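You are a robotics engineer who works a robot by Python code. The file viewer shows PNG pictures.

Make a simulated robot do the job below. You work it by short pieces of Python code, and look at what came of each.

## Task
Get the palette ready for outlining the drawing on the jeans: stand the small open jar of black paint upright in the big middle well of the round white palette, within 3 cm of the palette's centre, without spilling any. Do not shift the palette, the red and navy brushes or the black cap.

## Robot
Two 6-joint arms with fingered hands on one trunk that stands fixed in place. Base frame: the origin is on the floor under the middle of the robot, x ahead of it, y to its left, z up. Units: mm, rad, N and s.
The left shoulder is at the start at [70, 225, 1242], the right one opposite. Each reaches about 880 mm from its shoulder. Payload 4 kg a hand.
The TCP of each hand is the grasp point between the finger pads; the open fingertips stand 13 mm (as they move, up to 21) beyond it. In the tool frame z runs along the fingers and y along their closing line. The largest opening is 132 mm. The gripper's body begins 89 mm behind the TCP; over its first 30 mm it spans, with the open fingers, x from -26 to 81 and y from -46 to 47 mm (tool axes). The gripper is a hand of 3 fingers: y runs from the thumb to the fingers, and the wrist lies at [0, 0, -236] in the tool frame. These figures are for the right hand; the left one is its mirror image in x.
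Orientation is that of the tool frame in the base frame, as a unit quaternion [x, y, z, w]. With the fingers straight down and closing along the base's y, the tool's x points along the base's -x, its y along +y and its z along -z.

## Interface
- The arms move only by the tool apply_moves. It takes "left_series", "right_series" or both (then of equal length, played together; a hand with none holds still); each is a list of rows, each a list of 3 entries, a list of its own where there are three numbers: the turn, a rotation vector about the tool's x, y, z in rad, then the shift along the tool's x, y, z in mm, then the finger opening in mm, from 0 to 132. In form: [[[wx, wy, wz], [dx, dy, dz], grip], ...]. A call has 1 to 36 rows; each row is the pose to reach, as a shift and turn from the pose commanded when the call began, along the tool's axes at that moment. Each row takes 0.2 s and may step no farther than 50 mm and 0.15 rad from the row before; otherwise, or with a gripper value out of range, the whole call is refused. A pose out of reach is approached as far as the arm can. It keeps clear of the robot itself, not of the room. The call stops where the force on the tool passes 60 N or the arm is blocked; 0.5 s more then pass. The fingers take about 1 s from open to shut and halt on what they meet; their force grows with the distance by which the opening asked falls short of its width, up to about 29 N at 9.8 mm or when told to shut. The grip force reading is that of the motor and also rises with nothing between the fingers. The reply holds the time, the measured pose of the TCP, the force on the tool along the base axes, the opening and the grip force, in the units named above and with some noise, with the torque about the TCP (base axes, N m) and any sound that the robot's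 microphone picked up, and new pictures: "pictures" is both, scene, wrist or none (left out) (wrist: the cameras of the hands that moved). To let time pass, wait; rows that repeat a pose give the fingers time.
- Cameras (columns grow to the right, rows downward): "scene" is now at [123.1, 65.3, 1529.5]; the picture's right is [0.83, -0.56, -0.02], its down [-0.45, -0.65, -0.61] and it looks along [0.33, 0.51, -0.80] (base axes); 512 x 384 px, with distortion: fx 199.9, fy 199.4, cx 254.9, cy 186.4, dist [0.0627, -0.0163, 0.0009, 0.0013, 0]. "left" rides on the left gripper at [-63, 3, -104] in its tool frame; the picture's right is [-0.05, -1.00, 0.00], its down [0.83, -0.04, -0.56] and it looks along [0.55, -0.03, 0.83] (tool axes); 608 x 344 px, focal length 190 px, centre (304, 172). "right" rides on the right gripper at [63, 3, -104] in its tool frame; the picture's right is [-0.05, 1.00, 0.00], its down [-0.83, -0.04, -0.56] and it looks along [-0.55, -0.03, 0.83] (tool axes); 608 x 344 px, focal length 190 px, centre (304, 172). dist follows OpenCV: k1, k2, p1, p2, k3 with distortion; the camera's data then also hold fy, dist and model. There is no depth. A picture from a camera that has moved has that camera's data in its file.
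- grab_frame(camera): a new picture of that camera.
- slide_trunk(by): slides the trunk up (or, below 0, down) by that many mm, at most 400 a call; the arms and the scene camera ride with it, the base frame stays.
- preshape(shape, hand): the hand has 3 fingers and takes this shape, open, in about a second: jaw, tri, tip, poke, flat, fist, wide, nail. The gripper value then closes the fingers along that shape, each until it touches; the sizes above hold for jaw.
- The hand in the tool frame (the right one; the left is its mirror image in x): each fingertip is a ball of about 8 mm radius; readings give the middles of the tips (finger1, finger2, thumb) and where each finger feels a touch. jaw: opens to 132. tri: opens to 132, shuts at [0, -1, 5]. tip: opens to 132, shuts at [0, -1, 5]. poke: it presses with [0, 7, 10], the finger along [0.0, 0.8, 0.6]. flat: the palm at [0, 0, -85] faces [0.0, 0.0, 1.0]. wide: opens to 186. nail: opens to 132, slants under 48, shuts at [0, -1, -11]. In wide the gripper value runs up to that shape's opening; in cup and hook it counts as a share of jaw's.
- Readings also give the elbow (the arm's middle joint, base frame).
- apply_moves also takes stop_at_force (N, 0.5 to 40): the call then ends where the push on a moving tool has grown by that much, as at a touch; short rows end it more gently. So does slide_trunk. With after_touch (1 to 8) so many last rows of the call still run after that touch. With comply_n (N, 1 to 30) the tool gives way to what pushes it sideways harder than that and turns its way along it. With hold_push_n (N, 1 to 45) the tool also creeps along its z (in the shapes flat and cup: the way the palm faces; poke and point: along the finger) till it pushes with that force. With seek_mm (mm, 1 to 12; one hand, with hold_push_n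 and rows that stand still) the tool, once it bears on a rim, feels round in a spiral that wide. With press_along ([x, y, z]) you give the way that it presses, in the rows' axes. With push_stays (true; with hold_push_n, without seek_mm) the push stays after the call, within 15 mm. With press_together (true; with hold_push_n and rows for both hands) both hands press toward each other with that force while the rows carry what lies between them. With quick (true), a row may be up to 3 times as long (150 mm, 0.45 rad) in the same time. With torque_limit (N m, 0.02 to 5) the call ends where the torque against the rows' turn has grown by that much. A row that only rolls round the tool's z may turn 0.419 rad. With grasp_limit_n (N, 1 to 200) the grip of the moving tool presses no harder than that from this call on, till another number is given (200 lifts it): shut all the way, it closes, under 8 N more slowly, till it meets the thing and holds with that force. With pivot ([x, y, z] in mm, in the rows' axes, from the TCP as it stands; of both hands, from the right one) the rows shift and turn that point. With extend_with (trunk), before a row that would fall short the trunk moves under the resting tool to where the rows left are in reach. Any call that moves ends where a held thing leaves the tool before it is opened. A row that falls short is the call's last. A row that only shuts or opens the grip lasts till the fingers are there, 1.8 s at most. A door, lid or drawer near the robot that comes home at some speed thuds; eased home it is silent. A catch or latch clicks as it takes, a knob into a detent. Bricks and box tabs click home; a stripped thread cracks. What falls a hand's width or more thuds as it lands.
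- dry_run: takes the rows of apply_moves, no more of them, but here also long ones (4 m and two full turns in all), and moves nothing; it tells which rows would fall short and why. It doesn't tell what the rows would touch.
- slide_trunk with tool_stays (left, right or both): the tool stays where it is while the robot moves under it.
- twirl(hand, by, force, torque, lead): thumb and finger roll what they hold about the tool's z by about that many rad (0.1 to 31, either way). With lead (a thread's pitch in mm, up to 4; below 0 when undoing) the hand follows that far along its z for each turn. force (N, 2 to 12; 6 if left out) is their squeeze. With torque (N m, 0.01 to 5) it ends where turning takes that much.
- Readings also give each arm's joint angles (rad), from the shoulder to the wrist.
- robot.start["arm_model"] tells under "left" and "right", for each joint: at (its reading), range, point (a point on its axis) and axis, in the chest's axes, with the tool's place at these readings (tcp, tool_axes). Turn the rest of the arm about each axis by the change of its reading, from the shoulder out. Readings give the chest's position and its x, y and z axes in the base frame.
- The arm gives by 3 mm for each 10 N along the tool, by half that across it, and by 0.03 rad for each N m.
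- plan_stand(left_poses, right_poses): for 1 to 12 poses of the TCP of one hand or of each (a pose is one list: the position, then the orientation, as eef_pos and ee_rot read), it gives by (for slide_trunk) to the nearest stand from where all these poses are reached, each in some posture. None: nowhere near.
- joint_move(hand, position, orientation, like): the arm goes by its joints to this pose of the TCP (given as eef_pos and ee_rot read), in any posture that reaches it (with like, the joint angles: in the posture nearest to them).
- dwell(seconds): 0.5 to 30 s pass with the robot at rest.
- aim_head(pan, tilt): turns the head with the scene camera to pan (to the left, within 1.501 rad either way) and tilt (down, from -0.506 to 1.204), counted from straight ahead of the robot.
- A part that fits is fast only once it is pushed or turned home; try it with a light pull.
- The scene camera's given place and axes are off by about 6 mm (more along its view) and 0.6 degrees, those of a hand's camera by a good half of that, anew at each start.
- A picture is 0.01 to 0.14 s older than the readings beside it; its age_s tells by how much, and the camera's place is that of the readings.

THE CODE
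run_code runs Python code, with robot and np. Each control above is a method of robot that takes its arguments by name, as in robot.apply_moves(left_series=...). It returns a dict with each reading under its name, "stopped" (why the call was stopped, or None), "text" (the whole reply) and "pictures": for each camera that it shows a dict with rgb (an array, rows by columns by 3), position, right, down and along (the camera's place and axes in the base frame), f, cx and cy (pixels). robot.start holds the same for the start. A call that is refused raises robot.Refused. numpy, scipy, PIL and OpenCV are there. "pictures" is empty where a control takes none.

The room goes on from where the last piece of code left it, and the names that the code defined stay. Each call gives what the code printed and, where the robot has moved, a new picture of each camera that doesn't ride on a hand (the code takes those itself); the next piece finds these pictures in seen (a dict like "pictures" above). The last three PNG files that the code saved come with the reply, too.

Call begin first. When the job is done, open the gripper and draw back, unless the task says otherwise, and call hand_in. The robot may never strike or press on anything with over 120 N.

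Request:
begin()

```text
The code runs in /workdir/runs/start0.
clock: 0.0
left_eef_pos: [658.1, 225.1, 967.9]
left_ee_rot: [-0.001, 1.0, 0.001, 0.0]
left_wrist_force: [-0.4, -0.7, -0.4]
left_torque: [-0.01, -0.01, 0.0]
left_width: 131.8
left_grip_force: 0.0
left_shape: jaw
left_fingertips: [[-12.2, 74.2, 6.0], [12.3, 74.0, 5.4], [0.3, -75.1, 3.6]]
left_joint angles: [2.107, 0.0, 0.0, 1.173, -0.002, -0.916, 1.573]
left_elbow: [364.4, 225.0, 1379.5]
right_eef_pos: [626.4, -420.3, 938.6]
right_ee_rot: [-0.006, 1.0, 0.004, 0.001]
right_wrist_force: [-0.6, 0.8, -0.2]
right_torque: [0.0, 0.02, 0.0]
right_width: 131.9
right_grip_force: 0.1
right_shape: jaw
right_fingertips: [[12.6, 73.8, 5.1], [-12.2, 73.5, 5.0], [0.3, -74.8, 3.7]]
right_joint angles: [2.075, 0.424, 0.0, 1.141, -0.234, -0.892, -1.813]
right_elbow: [343.0, -357.4, 1358.9]
trunk travel left (down, up): [-775.0, 65.0]
chest position: [23.6, 0.6, 1240.9]
chest axes: [[0.9998, 0.0, -0.0192], [0.0, 1.0, 0.0], [0.0192, 0.0, 0.9998]]
head pan, tilt: [0.979, 0.909]
at 0 s; pictures: scene
```

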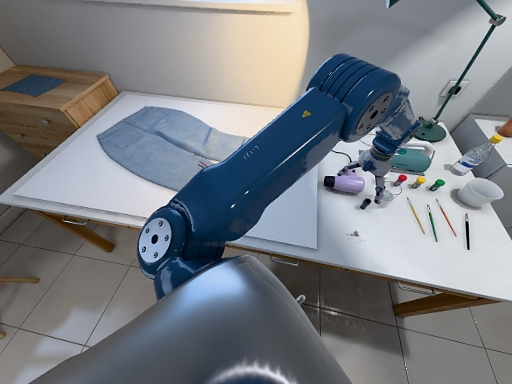

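```python
import pprint
from PIL import Image
s=robot.start
for k,v in s.items():
    if k not in('pictures','text'): print(k, v)
def save(p,name,scale=1):
    im=Image.fromarray(p['rgb'])
    if scale!=1: im=im.resize((int(im.width*scale),int(im.height*scale)),Image.LANCZOS)
    im.save(name)
for c in['left','right']:
    r=robot.grab_frame(camera=c)
    p=r['pictures'][c]
    print({k:v for k,v in p.items() if k!='rgb'})
    save(p,c+'.png',2)
save(s['pictures']['scene'],'scene.png',3)
```

```text
stopped None
clock 0.0
left_eef_pos [658.1, 225.1, 967.9]
left_ee_rot [-0.001, 1.0, 0.001, 0.0]
left_wrist_force [-0.4, -0.7, -0.4]
left_torque [-0.01, -0.01, 0.0]
left_width 131.8
left_grip_force 0.0
left_shape jaw
left_fingertips [[-12.2, 74.2, 6.0], [12.3, 74.0, 5.4], [0.3, -75.1, 3.6]]
left_joint angles [2.107, 0.0, 0.0, 1.173, -0.002, -0.916, 1.573]
left_elbow [364.4, 225.0, 1379.5]
right_eef_pos [626.4, -420.3, 938.6]
right_ee_rot [-0.006, 1.0, 0.004, 0.001]
right_wrist_force [-0.6, 0.8, -0.2]
right_torque [0.0, 0.02, 0.0]
right_width 131.9
right_grip_force 0.1
right_shape jaw
right_fingertips [[12.6, 73.8, 5.1], [-12.2, 73.5, 5.0], [0.3, -74.8, 3.7]]
right_joint angles [2.075, 0.424, 0.0, 1.141, -0.234, -0.892, -1.813]
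right_elbow [343.0, -357.4, 1358.9]
trunk travel left (down, up) [-775.0, 65.0]
chest position [23.6, 0.6, 1240.9]
chest axes [[0.9998, 0.0, -0.0192], [0.0, 1.0, 0.0], [0.0192, 0.0, 0.9998]]
head pan, tilt [0.979, 0.909]
arm_model {'left': {'at': [2.10749, -0.00035, 0.0, 1.17269, -0.00157, -0.9156, 1.57307], 'range': [[-1.15192, 2.96706], [-0.40143, 2.56563], [0.0, 0.0], [0.03491, 2.51327], [-2.86234, 2.86234], [-2.00713, 2.00713], [-3.00197, 3.00197]], 'point': [[46.1, 155.0, 1.3], [46.1, 225.0, 1.3], [128.3, 224.9, 52.4], [335.9, 224.9, 146.1], [436.1, 224.9, 111.8], [612.2, 224.8, -13.0], [614.3, 224.9, -68.0]], 'axis': [[0.0, -1.0, 0.0], [-0.5277, 0.0, 0.8494], [0.0, 0.0, 0.0], [0.0002, 1.0, 0.0002], [-0.8158, 0.0001, 0.5784], [-0.0012, -1.0, -0.0015], [-0.0385, -0.0014, 0.9993]], 'slides': [False, False, False, False, False, False, False], 'tcp': [621.3, 225.2, -249.2], 'tool_axes': [[-0.9993, -0.001, -0.0385], [-0.0011, 1.0, 0.0014], [0.0385, 0.0014, -0.9993]]}, 'right': {'at': [2.07607, 0.42342, 0.0, 1.14179, -0.23405, -0.89186, -1.81427], 'range': [[-1.15192, 2.96706], [-0.40143, 2.56563], [0.0, 0.0], [0.03491, 2.51327], [-2.86234, 2.86234], [-2.00713, 2.00713], [-3.00197, 3.00197]], 'point': [[46.1, -155.0, 1.3], [46.1, -225.0, 1.3], [122.4, -264.8, 45.5], [315.7, -357.6, 122.6], [410.5, -386.1, 85.2], [579.7, -423.0, -43.7], [582.0, -422.4, -98.7]], 'axis': [[0.0, -1.0, 0.0], [0.5007, 0.0, -0.8656], [0.0, 0.0, 0.0], [0.3556, 0.9117, 0.2057], [0.7836, -0.1709, -0.5973], [-0.2278, -0.9735, -0.0204], [0.0422, 0.011, -0.999]], 'slides': [False, False, False, False, False, False, False], 'tcp': [589.7, -420.4, -279.9], 'tool_axes': [[-0.999, -0.013, -0.0424], [-0.0134, 0.9999, 0.0104], [0.0422, 0.011, -0.999]]}}
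{'position': array([ 721.6,  229.6, 1070.3]), 'right': array([ 0.0534, -0.9986, -0.0021]), 'down': array([-0.8301, -0.0455,  0.5558]), 'along': array([-0.5551, -0.028 , -0.8313]), 'f': 190.2, 'cx': 304.0, 'cy': 172.0, 'age_s': 0.044}
{'position': array([ 562. , -419.1, 1041. ]), 'right': array([0.0384, 0.9992, 0.0099]), 'down': array([ 0.8287, -0.0373,  0.5584]), 'along': array([ 0.5584, -0.0132, -0.8295]), 'f': 190.2, 'cx': 304.0, 'cy': 172.0, 'age_s': 0.044}
at 0 s; pictures: left.png, right.png, scene.png
```

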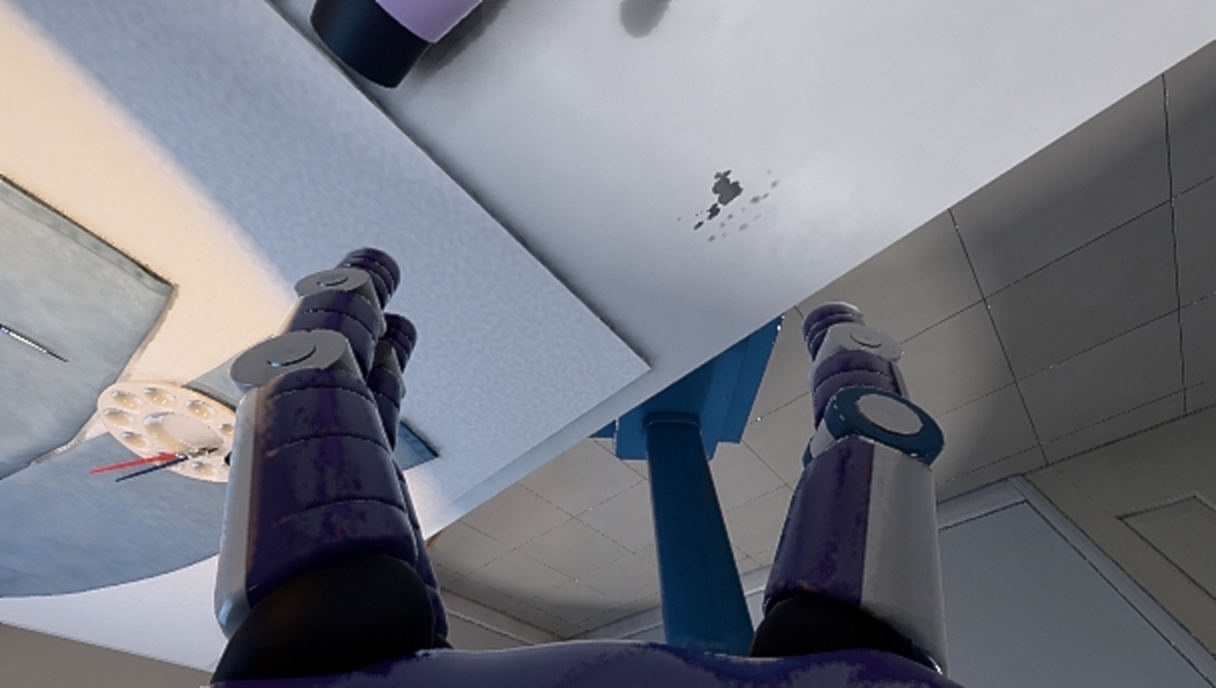

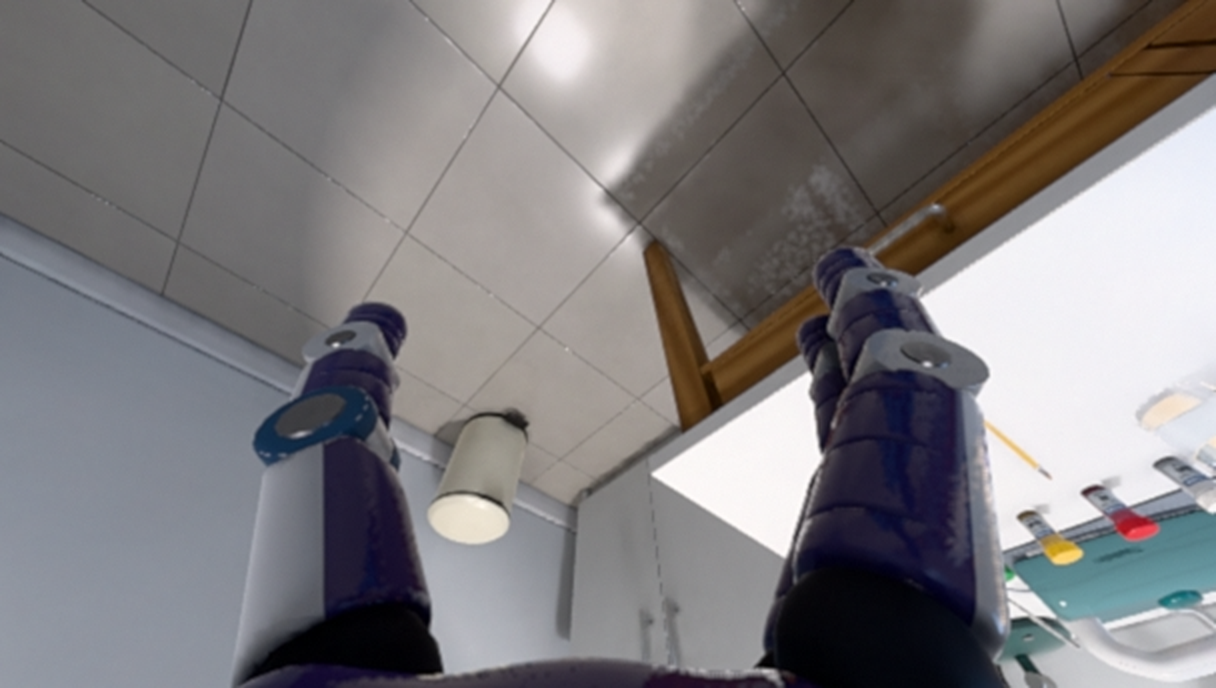

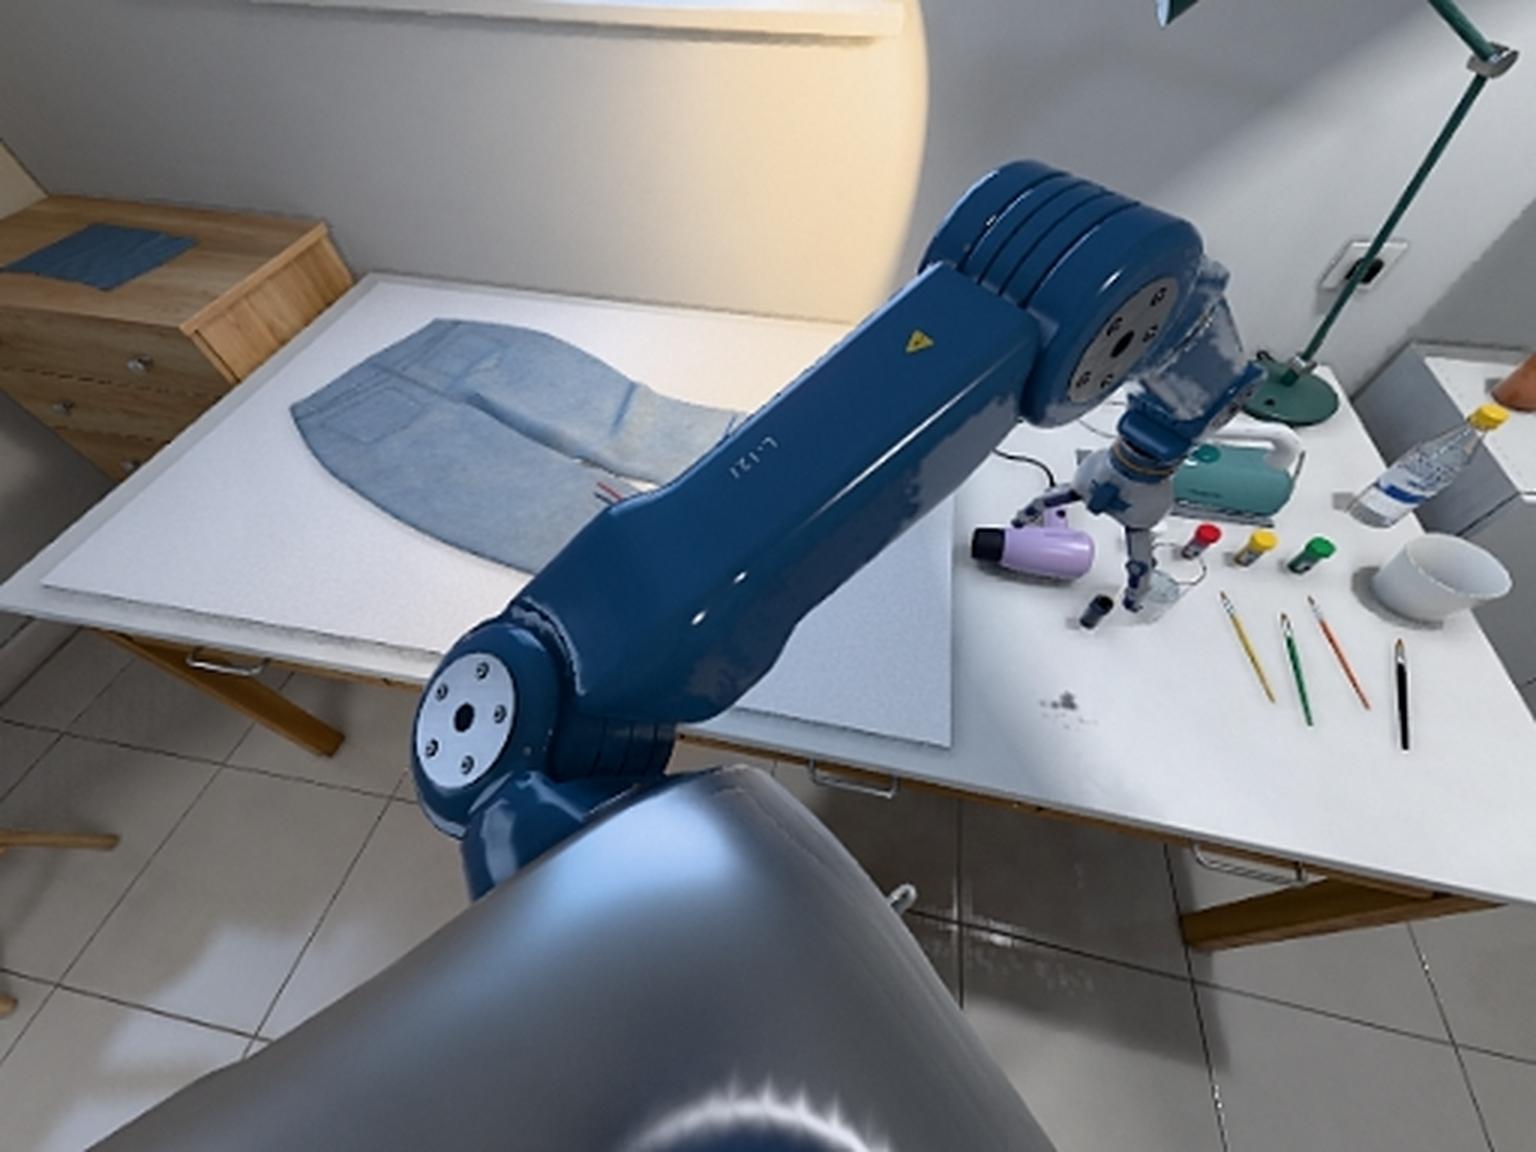

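```python
import cv2
from scipy.spatial.transform import Rotation as R
np.set_printoptions(precision=3,suppress=True,linewidth=160)
p=s['pictures']['scene']; print({k:v for k,v in p.items() if k!='rgb'})
def ray(p,u,v):
    if 'dist' in p:
        K=np.array([[p['f'],0,p['cx']],[0,p.get('fy',p['f']),p['cy']],[0,0,1.]])
        x,y=cv2.undistortPoints(np.array([[[u,v]]],float),K,np.array(p['dist'],float)).ravel()
    else: x=(u-p['cx'])/p['f']; y=(v-p['cy'])/p['f']
    d=np.array(p['along'])+x*np.array(p['right'])+y*np.array(p['down'])
    return np.array(p['position'],float),d/np.linalg.norm(d)
def onz(p,u,v,z):
    o,d=ray(p,u,v); return o+d*(z-o[2])/d[2]
def proj(p,X):
    X=np.atleast_2d(np.array(X,float))-np.array(p['position'])
    c=np.stack([X@np.array(p['right']),X@np.array(p['down']),X@np.array(p['along'])],1)
    if 'dist' in p:
        K=np.array([[p['f'],0,p['cx']],[0,p.get('fy',p['f']),p['cy']],[0,0,1.]])
        return cv2.projectPoints(c,np.zeros(3),np.zeros(3),K,np.array(p['dist'],float))[0].reshape(-1,2)
    return np.stack([p['cx']+p['f']*c[:,0]/c[:,2],p['cy']+p['f']*c[:,1]/c[:,2]],1)
def tri(obs):
    A=np.zeros((3,3));b=np.zeros(3)
    rs=[ray(*o) for o in obs]
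    for o,d in rs:
        M=np.eye(3)-np.outer(d,d);A+=M;b+=M@o
    X=np.linalg.solve(A,b)
    return X,[float(np.linalg.norm(np.cross(X-o,d))) for o,d in rs]
S0=p
L0=robot.grab_frame(camera='left')['pictures']['left']
print('corner',tri([(S0,950/3,746/3),(L0,650/2,368/2)]))
print('stain',tri([(S0,1066/3,700/3),(L0,727/2,188/2)]))
print('red end',tri([(S0,598/3,484/3),(L0,92/2,471/2)]))
for n,uv in dict(jar=(1090,620),glass=(1150,610),dryer=(1040,570),lampbase=(1285,400)).items():
    print(n,onz(S0,uv[0]/3,uv[1]/3,750))
print('pal',onz(L0,90,215,765))
r=robot.aim_head(pan=0.45,tilt=0.85)
S1=r['pictures']['scene']; save(S1,'scene.png',3)
r=robot.aim_head(pan=0.6,tilt=0.1)
S2=r['pictures']['scene']; save(S2,'scene2.png',2)
```

```text
{'position': array([ 123.1,   65.3, 1529.5]), 'right': array([ 0.83 , -0.558, -0.016]), 'down': array([-0.452, -0.655, -0.606]), 'along': array([ 0.328,  0.51 , -0.795]), 'f': 199.9, 'cx': 254.9, 'cy': 186.4, 'fy': 199.4, 'dist': array([ 0.063, -0.016,  0.001,  0.001,  0.   ]), 'model': 'radial', 'age_s': 0.041}
corner (array([474.667, 173.375, 743.964]), [1.6594899522226523, 1.6594899522226798])
stain (array([657.492, 132.056, 735.588]), [4.267690599049731, 4.267690599049721])
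red end (array([287.435, 861.798, 762.883]), [2.5053444799516895, 2.505344479951683])
jar [776.212 198.477 750.   ]
glass [861.397 161.875 750.   ]
dryer [789.364 300.684 750.   ]
lampbase [1477.101  319.174  750.   ]
pal [373.078 700.723 765.   ]
at 3 s; pictures: scene, scene.png, scene2.png
```

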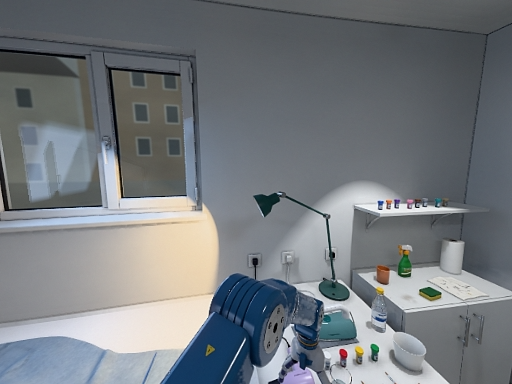

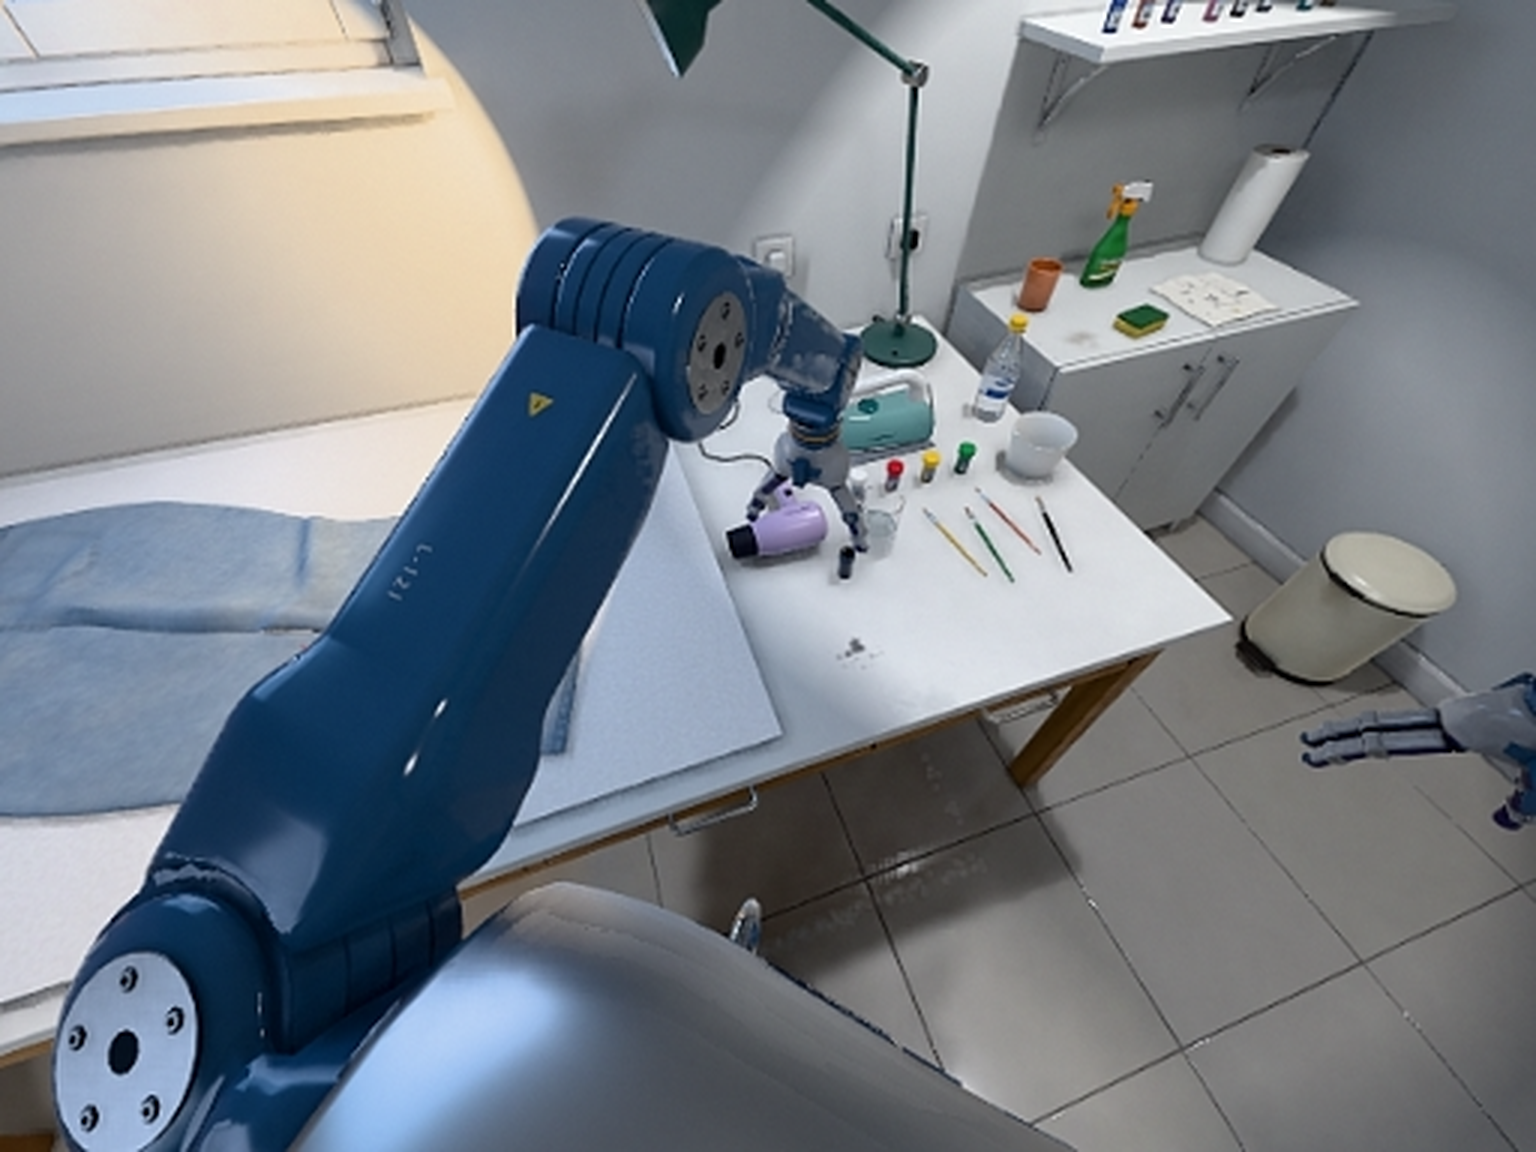

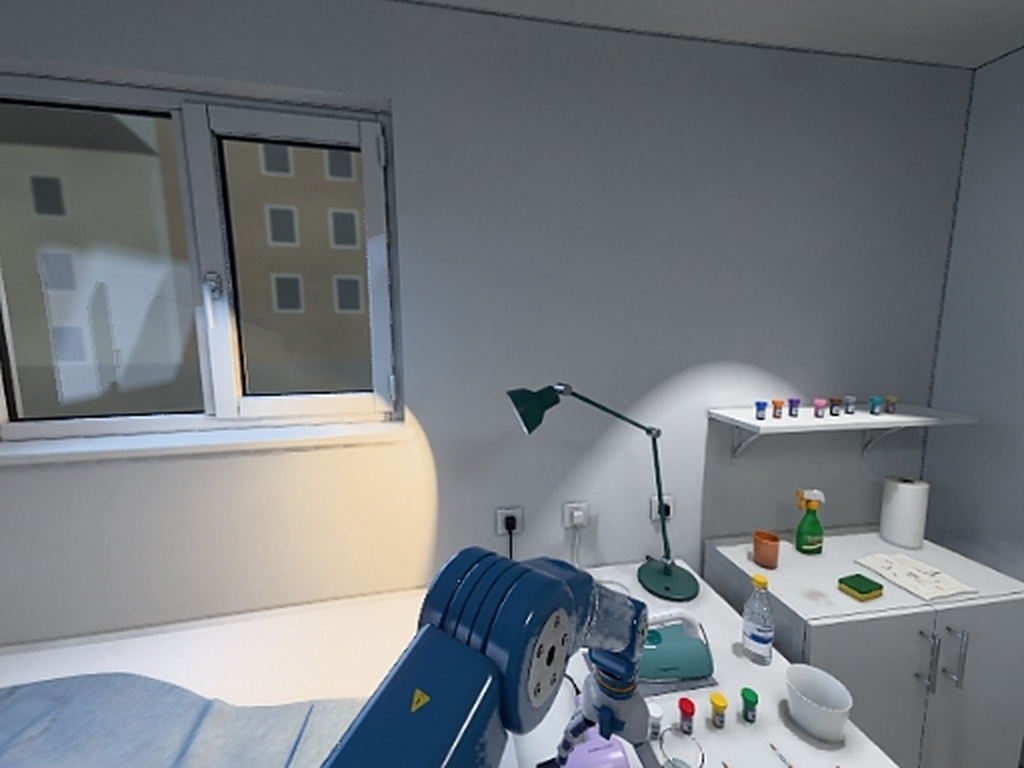

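```python
last=r
def pose(hand='left',r=None):
    r=r or last
    return np.array(r[hand+'_eef_pos'],float),R.from_quat(r[hand+'_ee_rot'])
DOWN=R.from_quat([0,1,0,0])
def Rz(deg): return R.from_euler('z',deg,degrees=True)
def rows_to(P,Q,grip,hand='left',step=30,astep=0.1,smooth=True,start=None,minn=1):
    p0,q0=start or pose(hand)
    d=q0.inv().apply(np.array(P,float)-p0); w=(q0.inv()*Q).as_rotvec()
    k=1.5 if smooth else 1
    n=max(minn,int(np.ceil(max(k*np.linalg.norm(d)/step,k*np.linalg.norm(w)/astep))))
    out=[]
    for i in range(1,n+1):
        t=i/n
        if smooth: t=3*t*t-2*t**3
        out.append([(w*t).tolist(),(d*t).tolist(),float(grip)])
    return out
def show(r,hand='left'):
    print('t',r.get('clock'),'stopped',r['stopped'],'pos',r[hand+'_eef_pos'],'rot',r[hand+'_ee_rot'],'F',r[hand+'_wrist_force'],'T',r[hand+'_torque'],'w',r[hand+'_width'],'gf',r[hand+'_grip_force'])
    for k in r:
        if 'sound' in k or 'touch' in k: print(k,r[k])
def go(P,Q,grip,hand='left',step=30,astep=0.1,smooth=True,minn=1,**kw):
    global last
    rows=rows_to(P,Q,grip,hand,step,astep,smooth,minn=minn)
    assert len(rows)<=36,len(rows)
    last=robot.apply_moves(**{hand+'_series':rows},**kw); show(last,hand); return last
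def dry(P,Q,grip=132,hand='left',start=None):
    rows=rows_to(P,Q,grip,hand,step=50,astep=0.15,smooth=False)
    r=robot.dry_run(**{hand+'_series':rows}); print(r['text']); return r
def grab(c='left'):
    return robot.grab_frame(camera=c)['pictures'][c]
print(r['text'])
dry([450,700,968],DOWN)
dry([450,700,968],Rz(45)*DOWN)
dry([785,195,780],DOWN)
dry([373,700,800],DOWN)
```

```text
clock: 2.9
left_eef_pos: [658.2, 225.1, 967.7]
left_ee_rot: [-0.001, 1.0, 0.001, -0.001]
left_wrist_force: [1.4, -0.1, -0.3]
left_torque: [0.03, 0.01, 0.0]
left_width: 131.8
left_grip_force: 0.1
left_shape: jaw
left_fingertips: [[-12.2, 74.2, 6.0], [12.3, 74.0, 5.4], [0.3, -75.1, 3.6]]
left_joint angles: [2.107, 0.0, 0.0, 1.171, -0.002, -0.918, 1.573]
left_elbow: [362.9, 224.4, 1379.0]
right_eef_pos: [625.9, -419.9, 937.8]
right_ee_rot: [-0.006, 1.0, 0.006, 0.004]
right_wrist_force: [1.0, 0.2, -0.8]
right_torque: [0.02, -0.01, -0.02]
right_width: 131.9
right_grip_force: 0.0
right_shape: jaw
right_fingertips: [[12.6, 73.8, 5.1], [-12.2, 73.5, 5.0], [0.3, -74.8, 3.7]]
right_joint angles: [2.08, 0.424, 0.0, 1.148, -0.236, -0.885, -1.813]
right_elbow: [340.1, -357.2, 1358.7]
trunk travel left (down, up): [-775.0, 65.0]
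chest position: [24.0, 0.6, 1240.8]
chest axes: [[0.9998, 0.0, -0.0193], [0.0, 1.0, 0.0], [0.0193, 0.0, 0.9998]]
head pan, tilt: [0.602, 0.101]
every row is in reach
left fingertips at the last pose, as now bent (base frame): [[462.0, 774.0, 962.0], [438.0, 774.0, 962.0], [450.0, 625.0, 963.0]]
every row is in reach
left fingertips at the last pose, as now bent (base frame): [[406.0, 761.0, 962.0], [389.0, 744.0, 962.0], [503.0, 647.0, 963.0]]
left hand would fall short: row 2, 3, 4, 5 (row 2: the arm is stretched; short by 5.0 mm and 0.0 rad; no clear posture reaches the last pose from here; with extend_with the robot looks for a place from which the rows are in reach)
left fingertips at the last pose, as now bent (base frame): [[798.0, 269.0, 777.0], [774.0, 269.0, 777.0], [786.0, 120.0, 778.0]]
every row is in reach
left fingertips at the last pose, as now bent (base frame): [[386.0, 774.0, 794.0], [362.0, 774.0, 793.0], [374.0, 625.0, 795.0]]
at 3 s; pictures: scene
```

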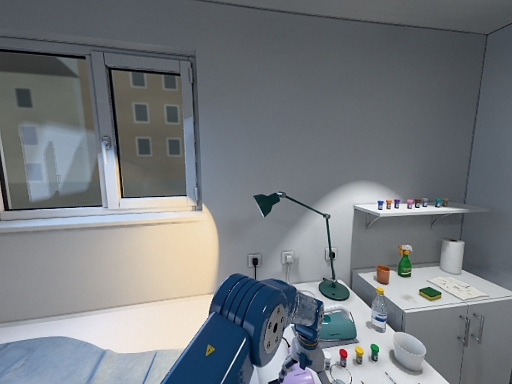

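```python
go([450,700,968],DOWN,132)
L1=grab(); save(L1,'left.png',2)
last=robot.aim_head(pan=0.7,tilt=0.9); S3=last['pictures']['scene']; save(S3,'scene.png',3)
print(last['left_joint angles'],last['left_elbow'])
```

```text
t 9.2 stopped None pos [450.5, 701.5, 966.5] rot [0.0, 1.0, -0.005, 0.0] F [-0.4, -0.2, -0.7] T [0.0, -0.01, -0.02] w 131.8 gf 0.0
[2.332, 1.11, 0.0, 0.942, -0.721, -1.145, 0.948] [195.0, 514.9, 1320.8]
at 11 s; pictures: scene, left.png, scene.png
```

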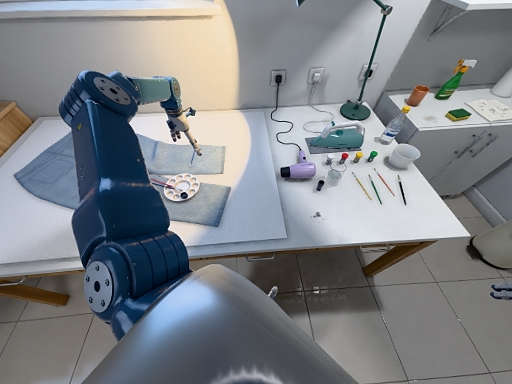

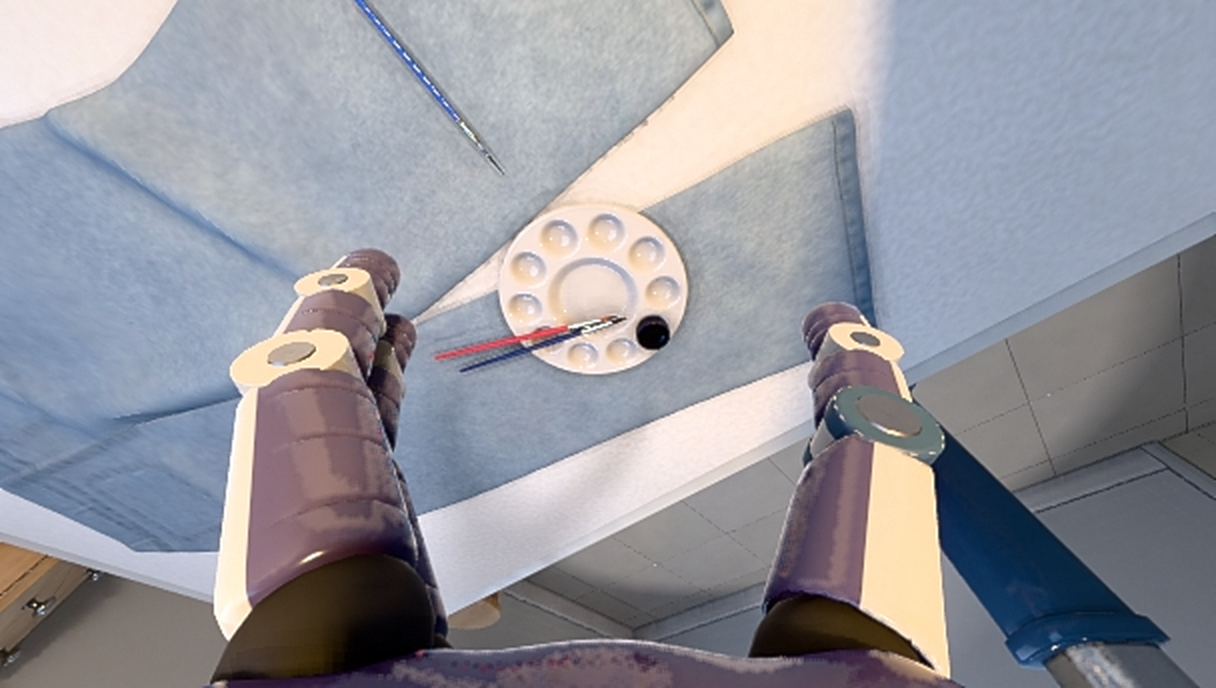

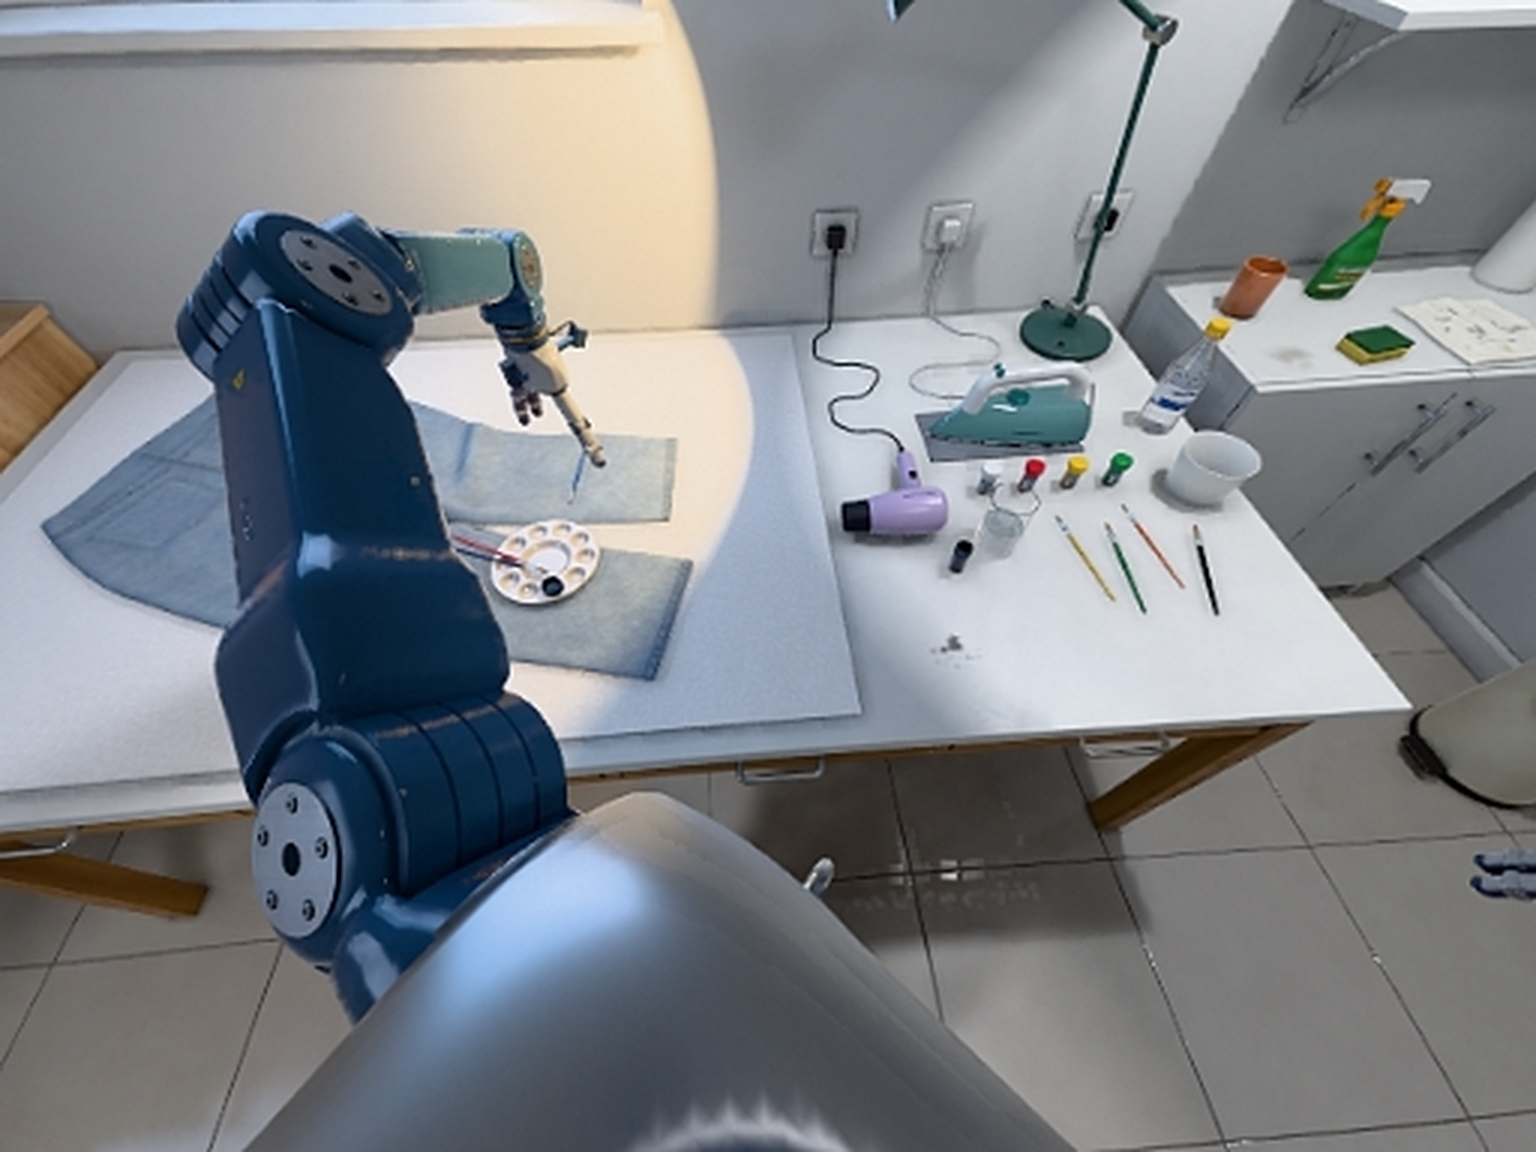

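```python
def crop(p,u,v,w,h,name,sc=6):
    u0=int(round(u-w/2));v0=int(round(v-h/2))
    im=Image.fromarray(p['rgb']).crop((u0,v0,u0+w,v0+h)).resize((w*sc,h*sc),Image.BICUBIC); im.save(name); print(name,'origin',u0,v0,'scale',sc); return u0,v0
print(tri([(S3,546/3-.33,561/3-.33),(L1,594/2-.25,290/2-.25),(L0,178/2,431/2)]))
print('cap',tri([(S3,553/3-.33,585/3-.33),(L1,653/2-.25,333/2-.25)]))
go([420,700,870],DOWN,132)
L2=grab(); save(L2,'left.png',2)
crop(L1,297,148,180,120,'c1.png')
crop(S3,325,180,100,70,'c2.png',10)
```

```text
(array([362.623, 710.519, 759.453]), [4.054135374495322, 3.864107104605153, 3.0562754883025653])
cap (array([332.068, 651.834, 776.609]), [0.09501131215174695, 0.09501131215188287])
t 12.3 stopped None pos [419.8, 701.7, 870.0] rot [0.001, 1.0, 0.0, 0.001] F [0.4, 0.5, 0.4] T [-0.01, 0.01, 0.02] w 131.8 gf 0.1
c1.png origin 207 88 scale 6
c2.png origin 275 145 scale 10
at 12 s; pictures: scene, left.png, c1.png, c2.png
```

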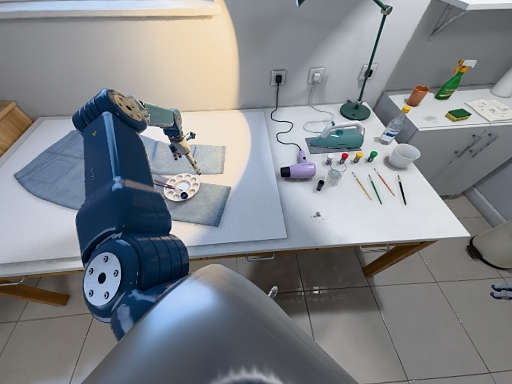

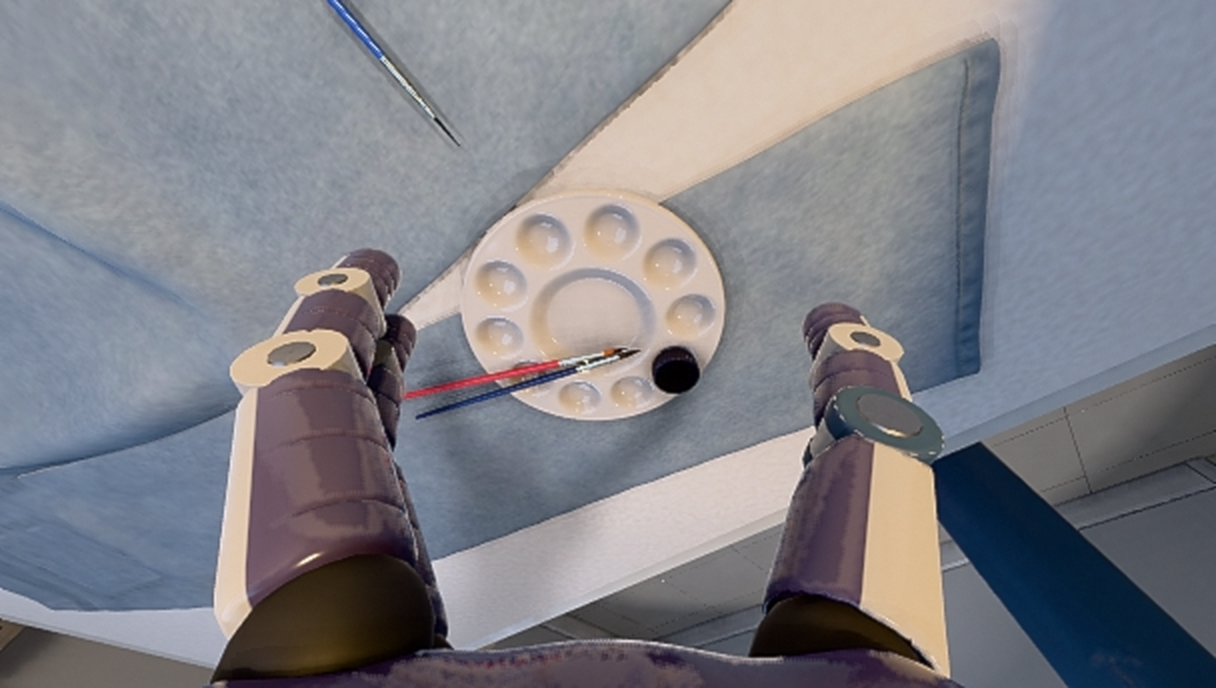

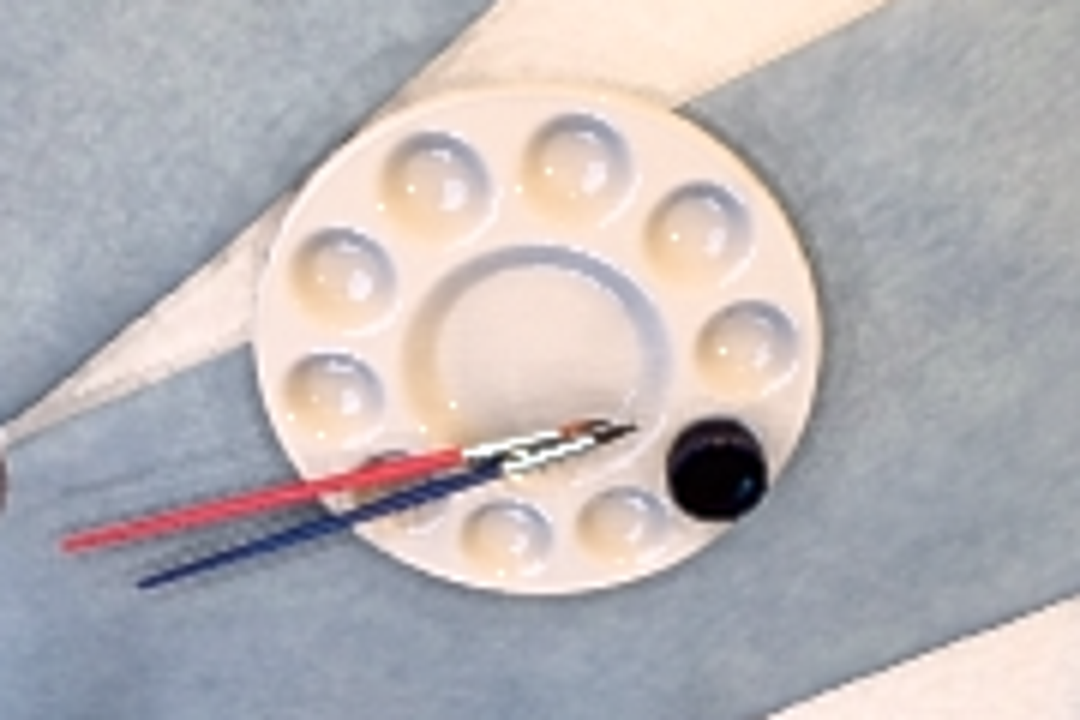

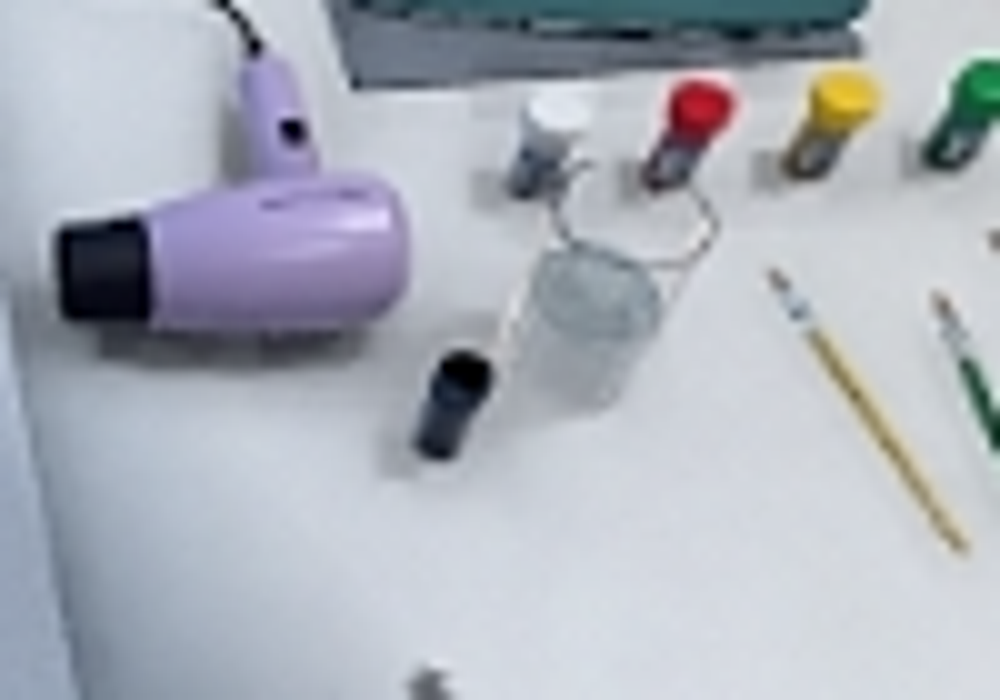

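```python
go([370,650,860],DOWN,132); robot.dwell(seconds=0.5)
L3=grab()
go([370,770,860],DOWN,132); robot.dwell(seconds=0.5)
L4=grab()
for n,p in [('a',L2),('b',L3),('c',L4)]:
    u,v=proj(p,[362,710,760])[0]
    crop(p,u,v,220,160,n+'.png',5)
```

```text
t 15.5 stopped None pos [376.6, 645.7, 847.8] rot [-0.002, 1.0, -0.011, -0.023] F [-0.4, -3.5, -4.0] T [0.33, 0.0, -0.01] w 131.8 gf 0.1
t 17.9 stopped None pos [366.5, 775.4, 874.2] rot [0.003, 1.0, 0.006, 0.023] F [0.3, 0.0, -0.6] T [0.0, -0.04, 0.0] w 131.8 gf 0.0
a.png origin 185 78 scale 5
b.png origin 137 49 scale 5
c.png origin 251 42 scale 5
at 18 s; pictures: scene, a.png, b.png, c.png
```

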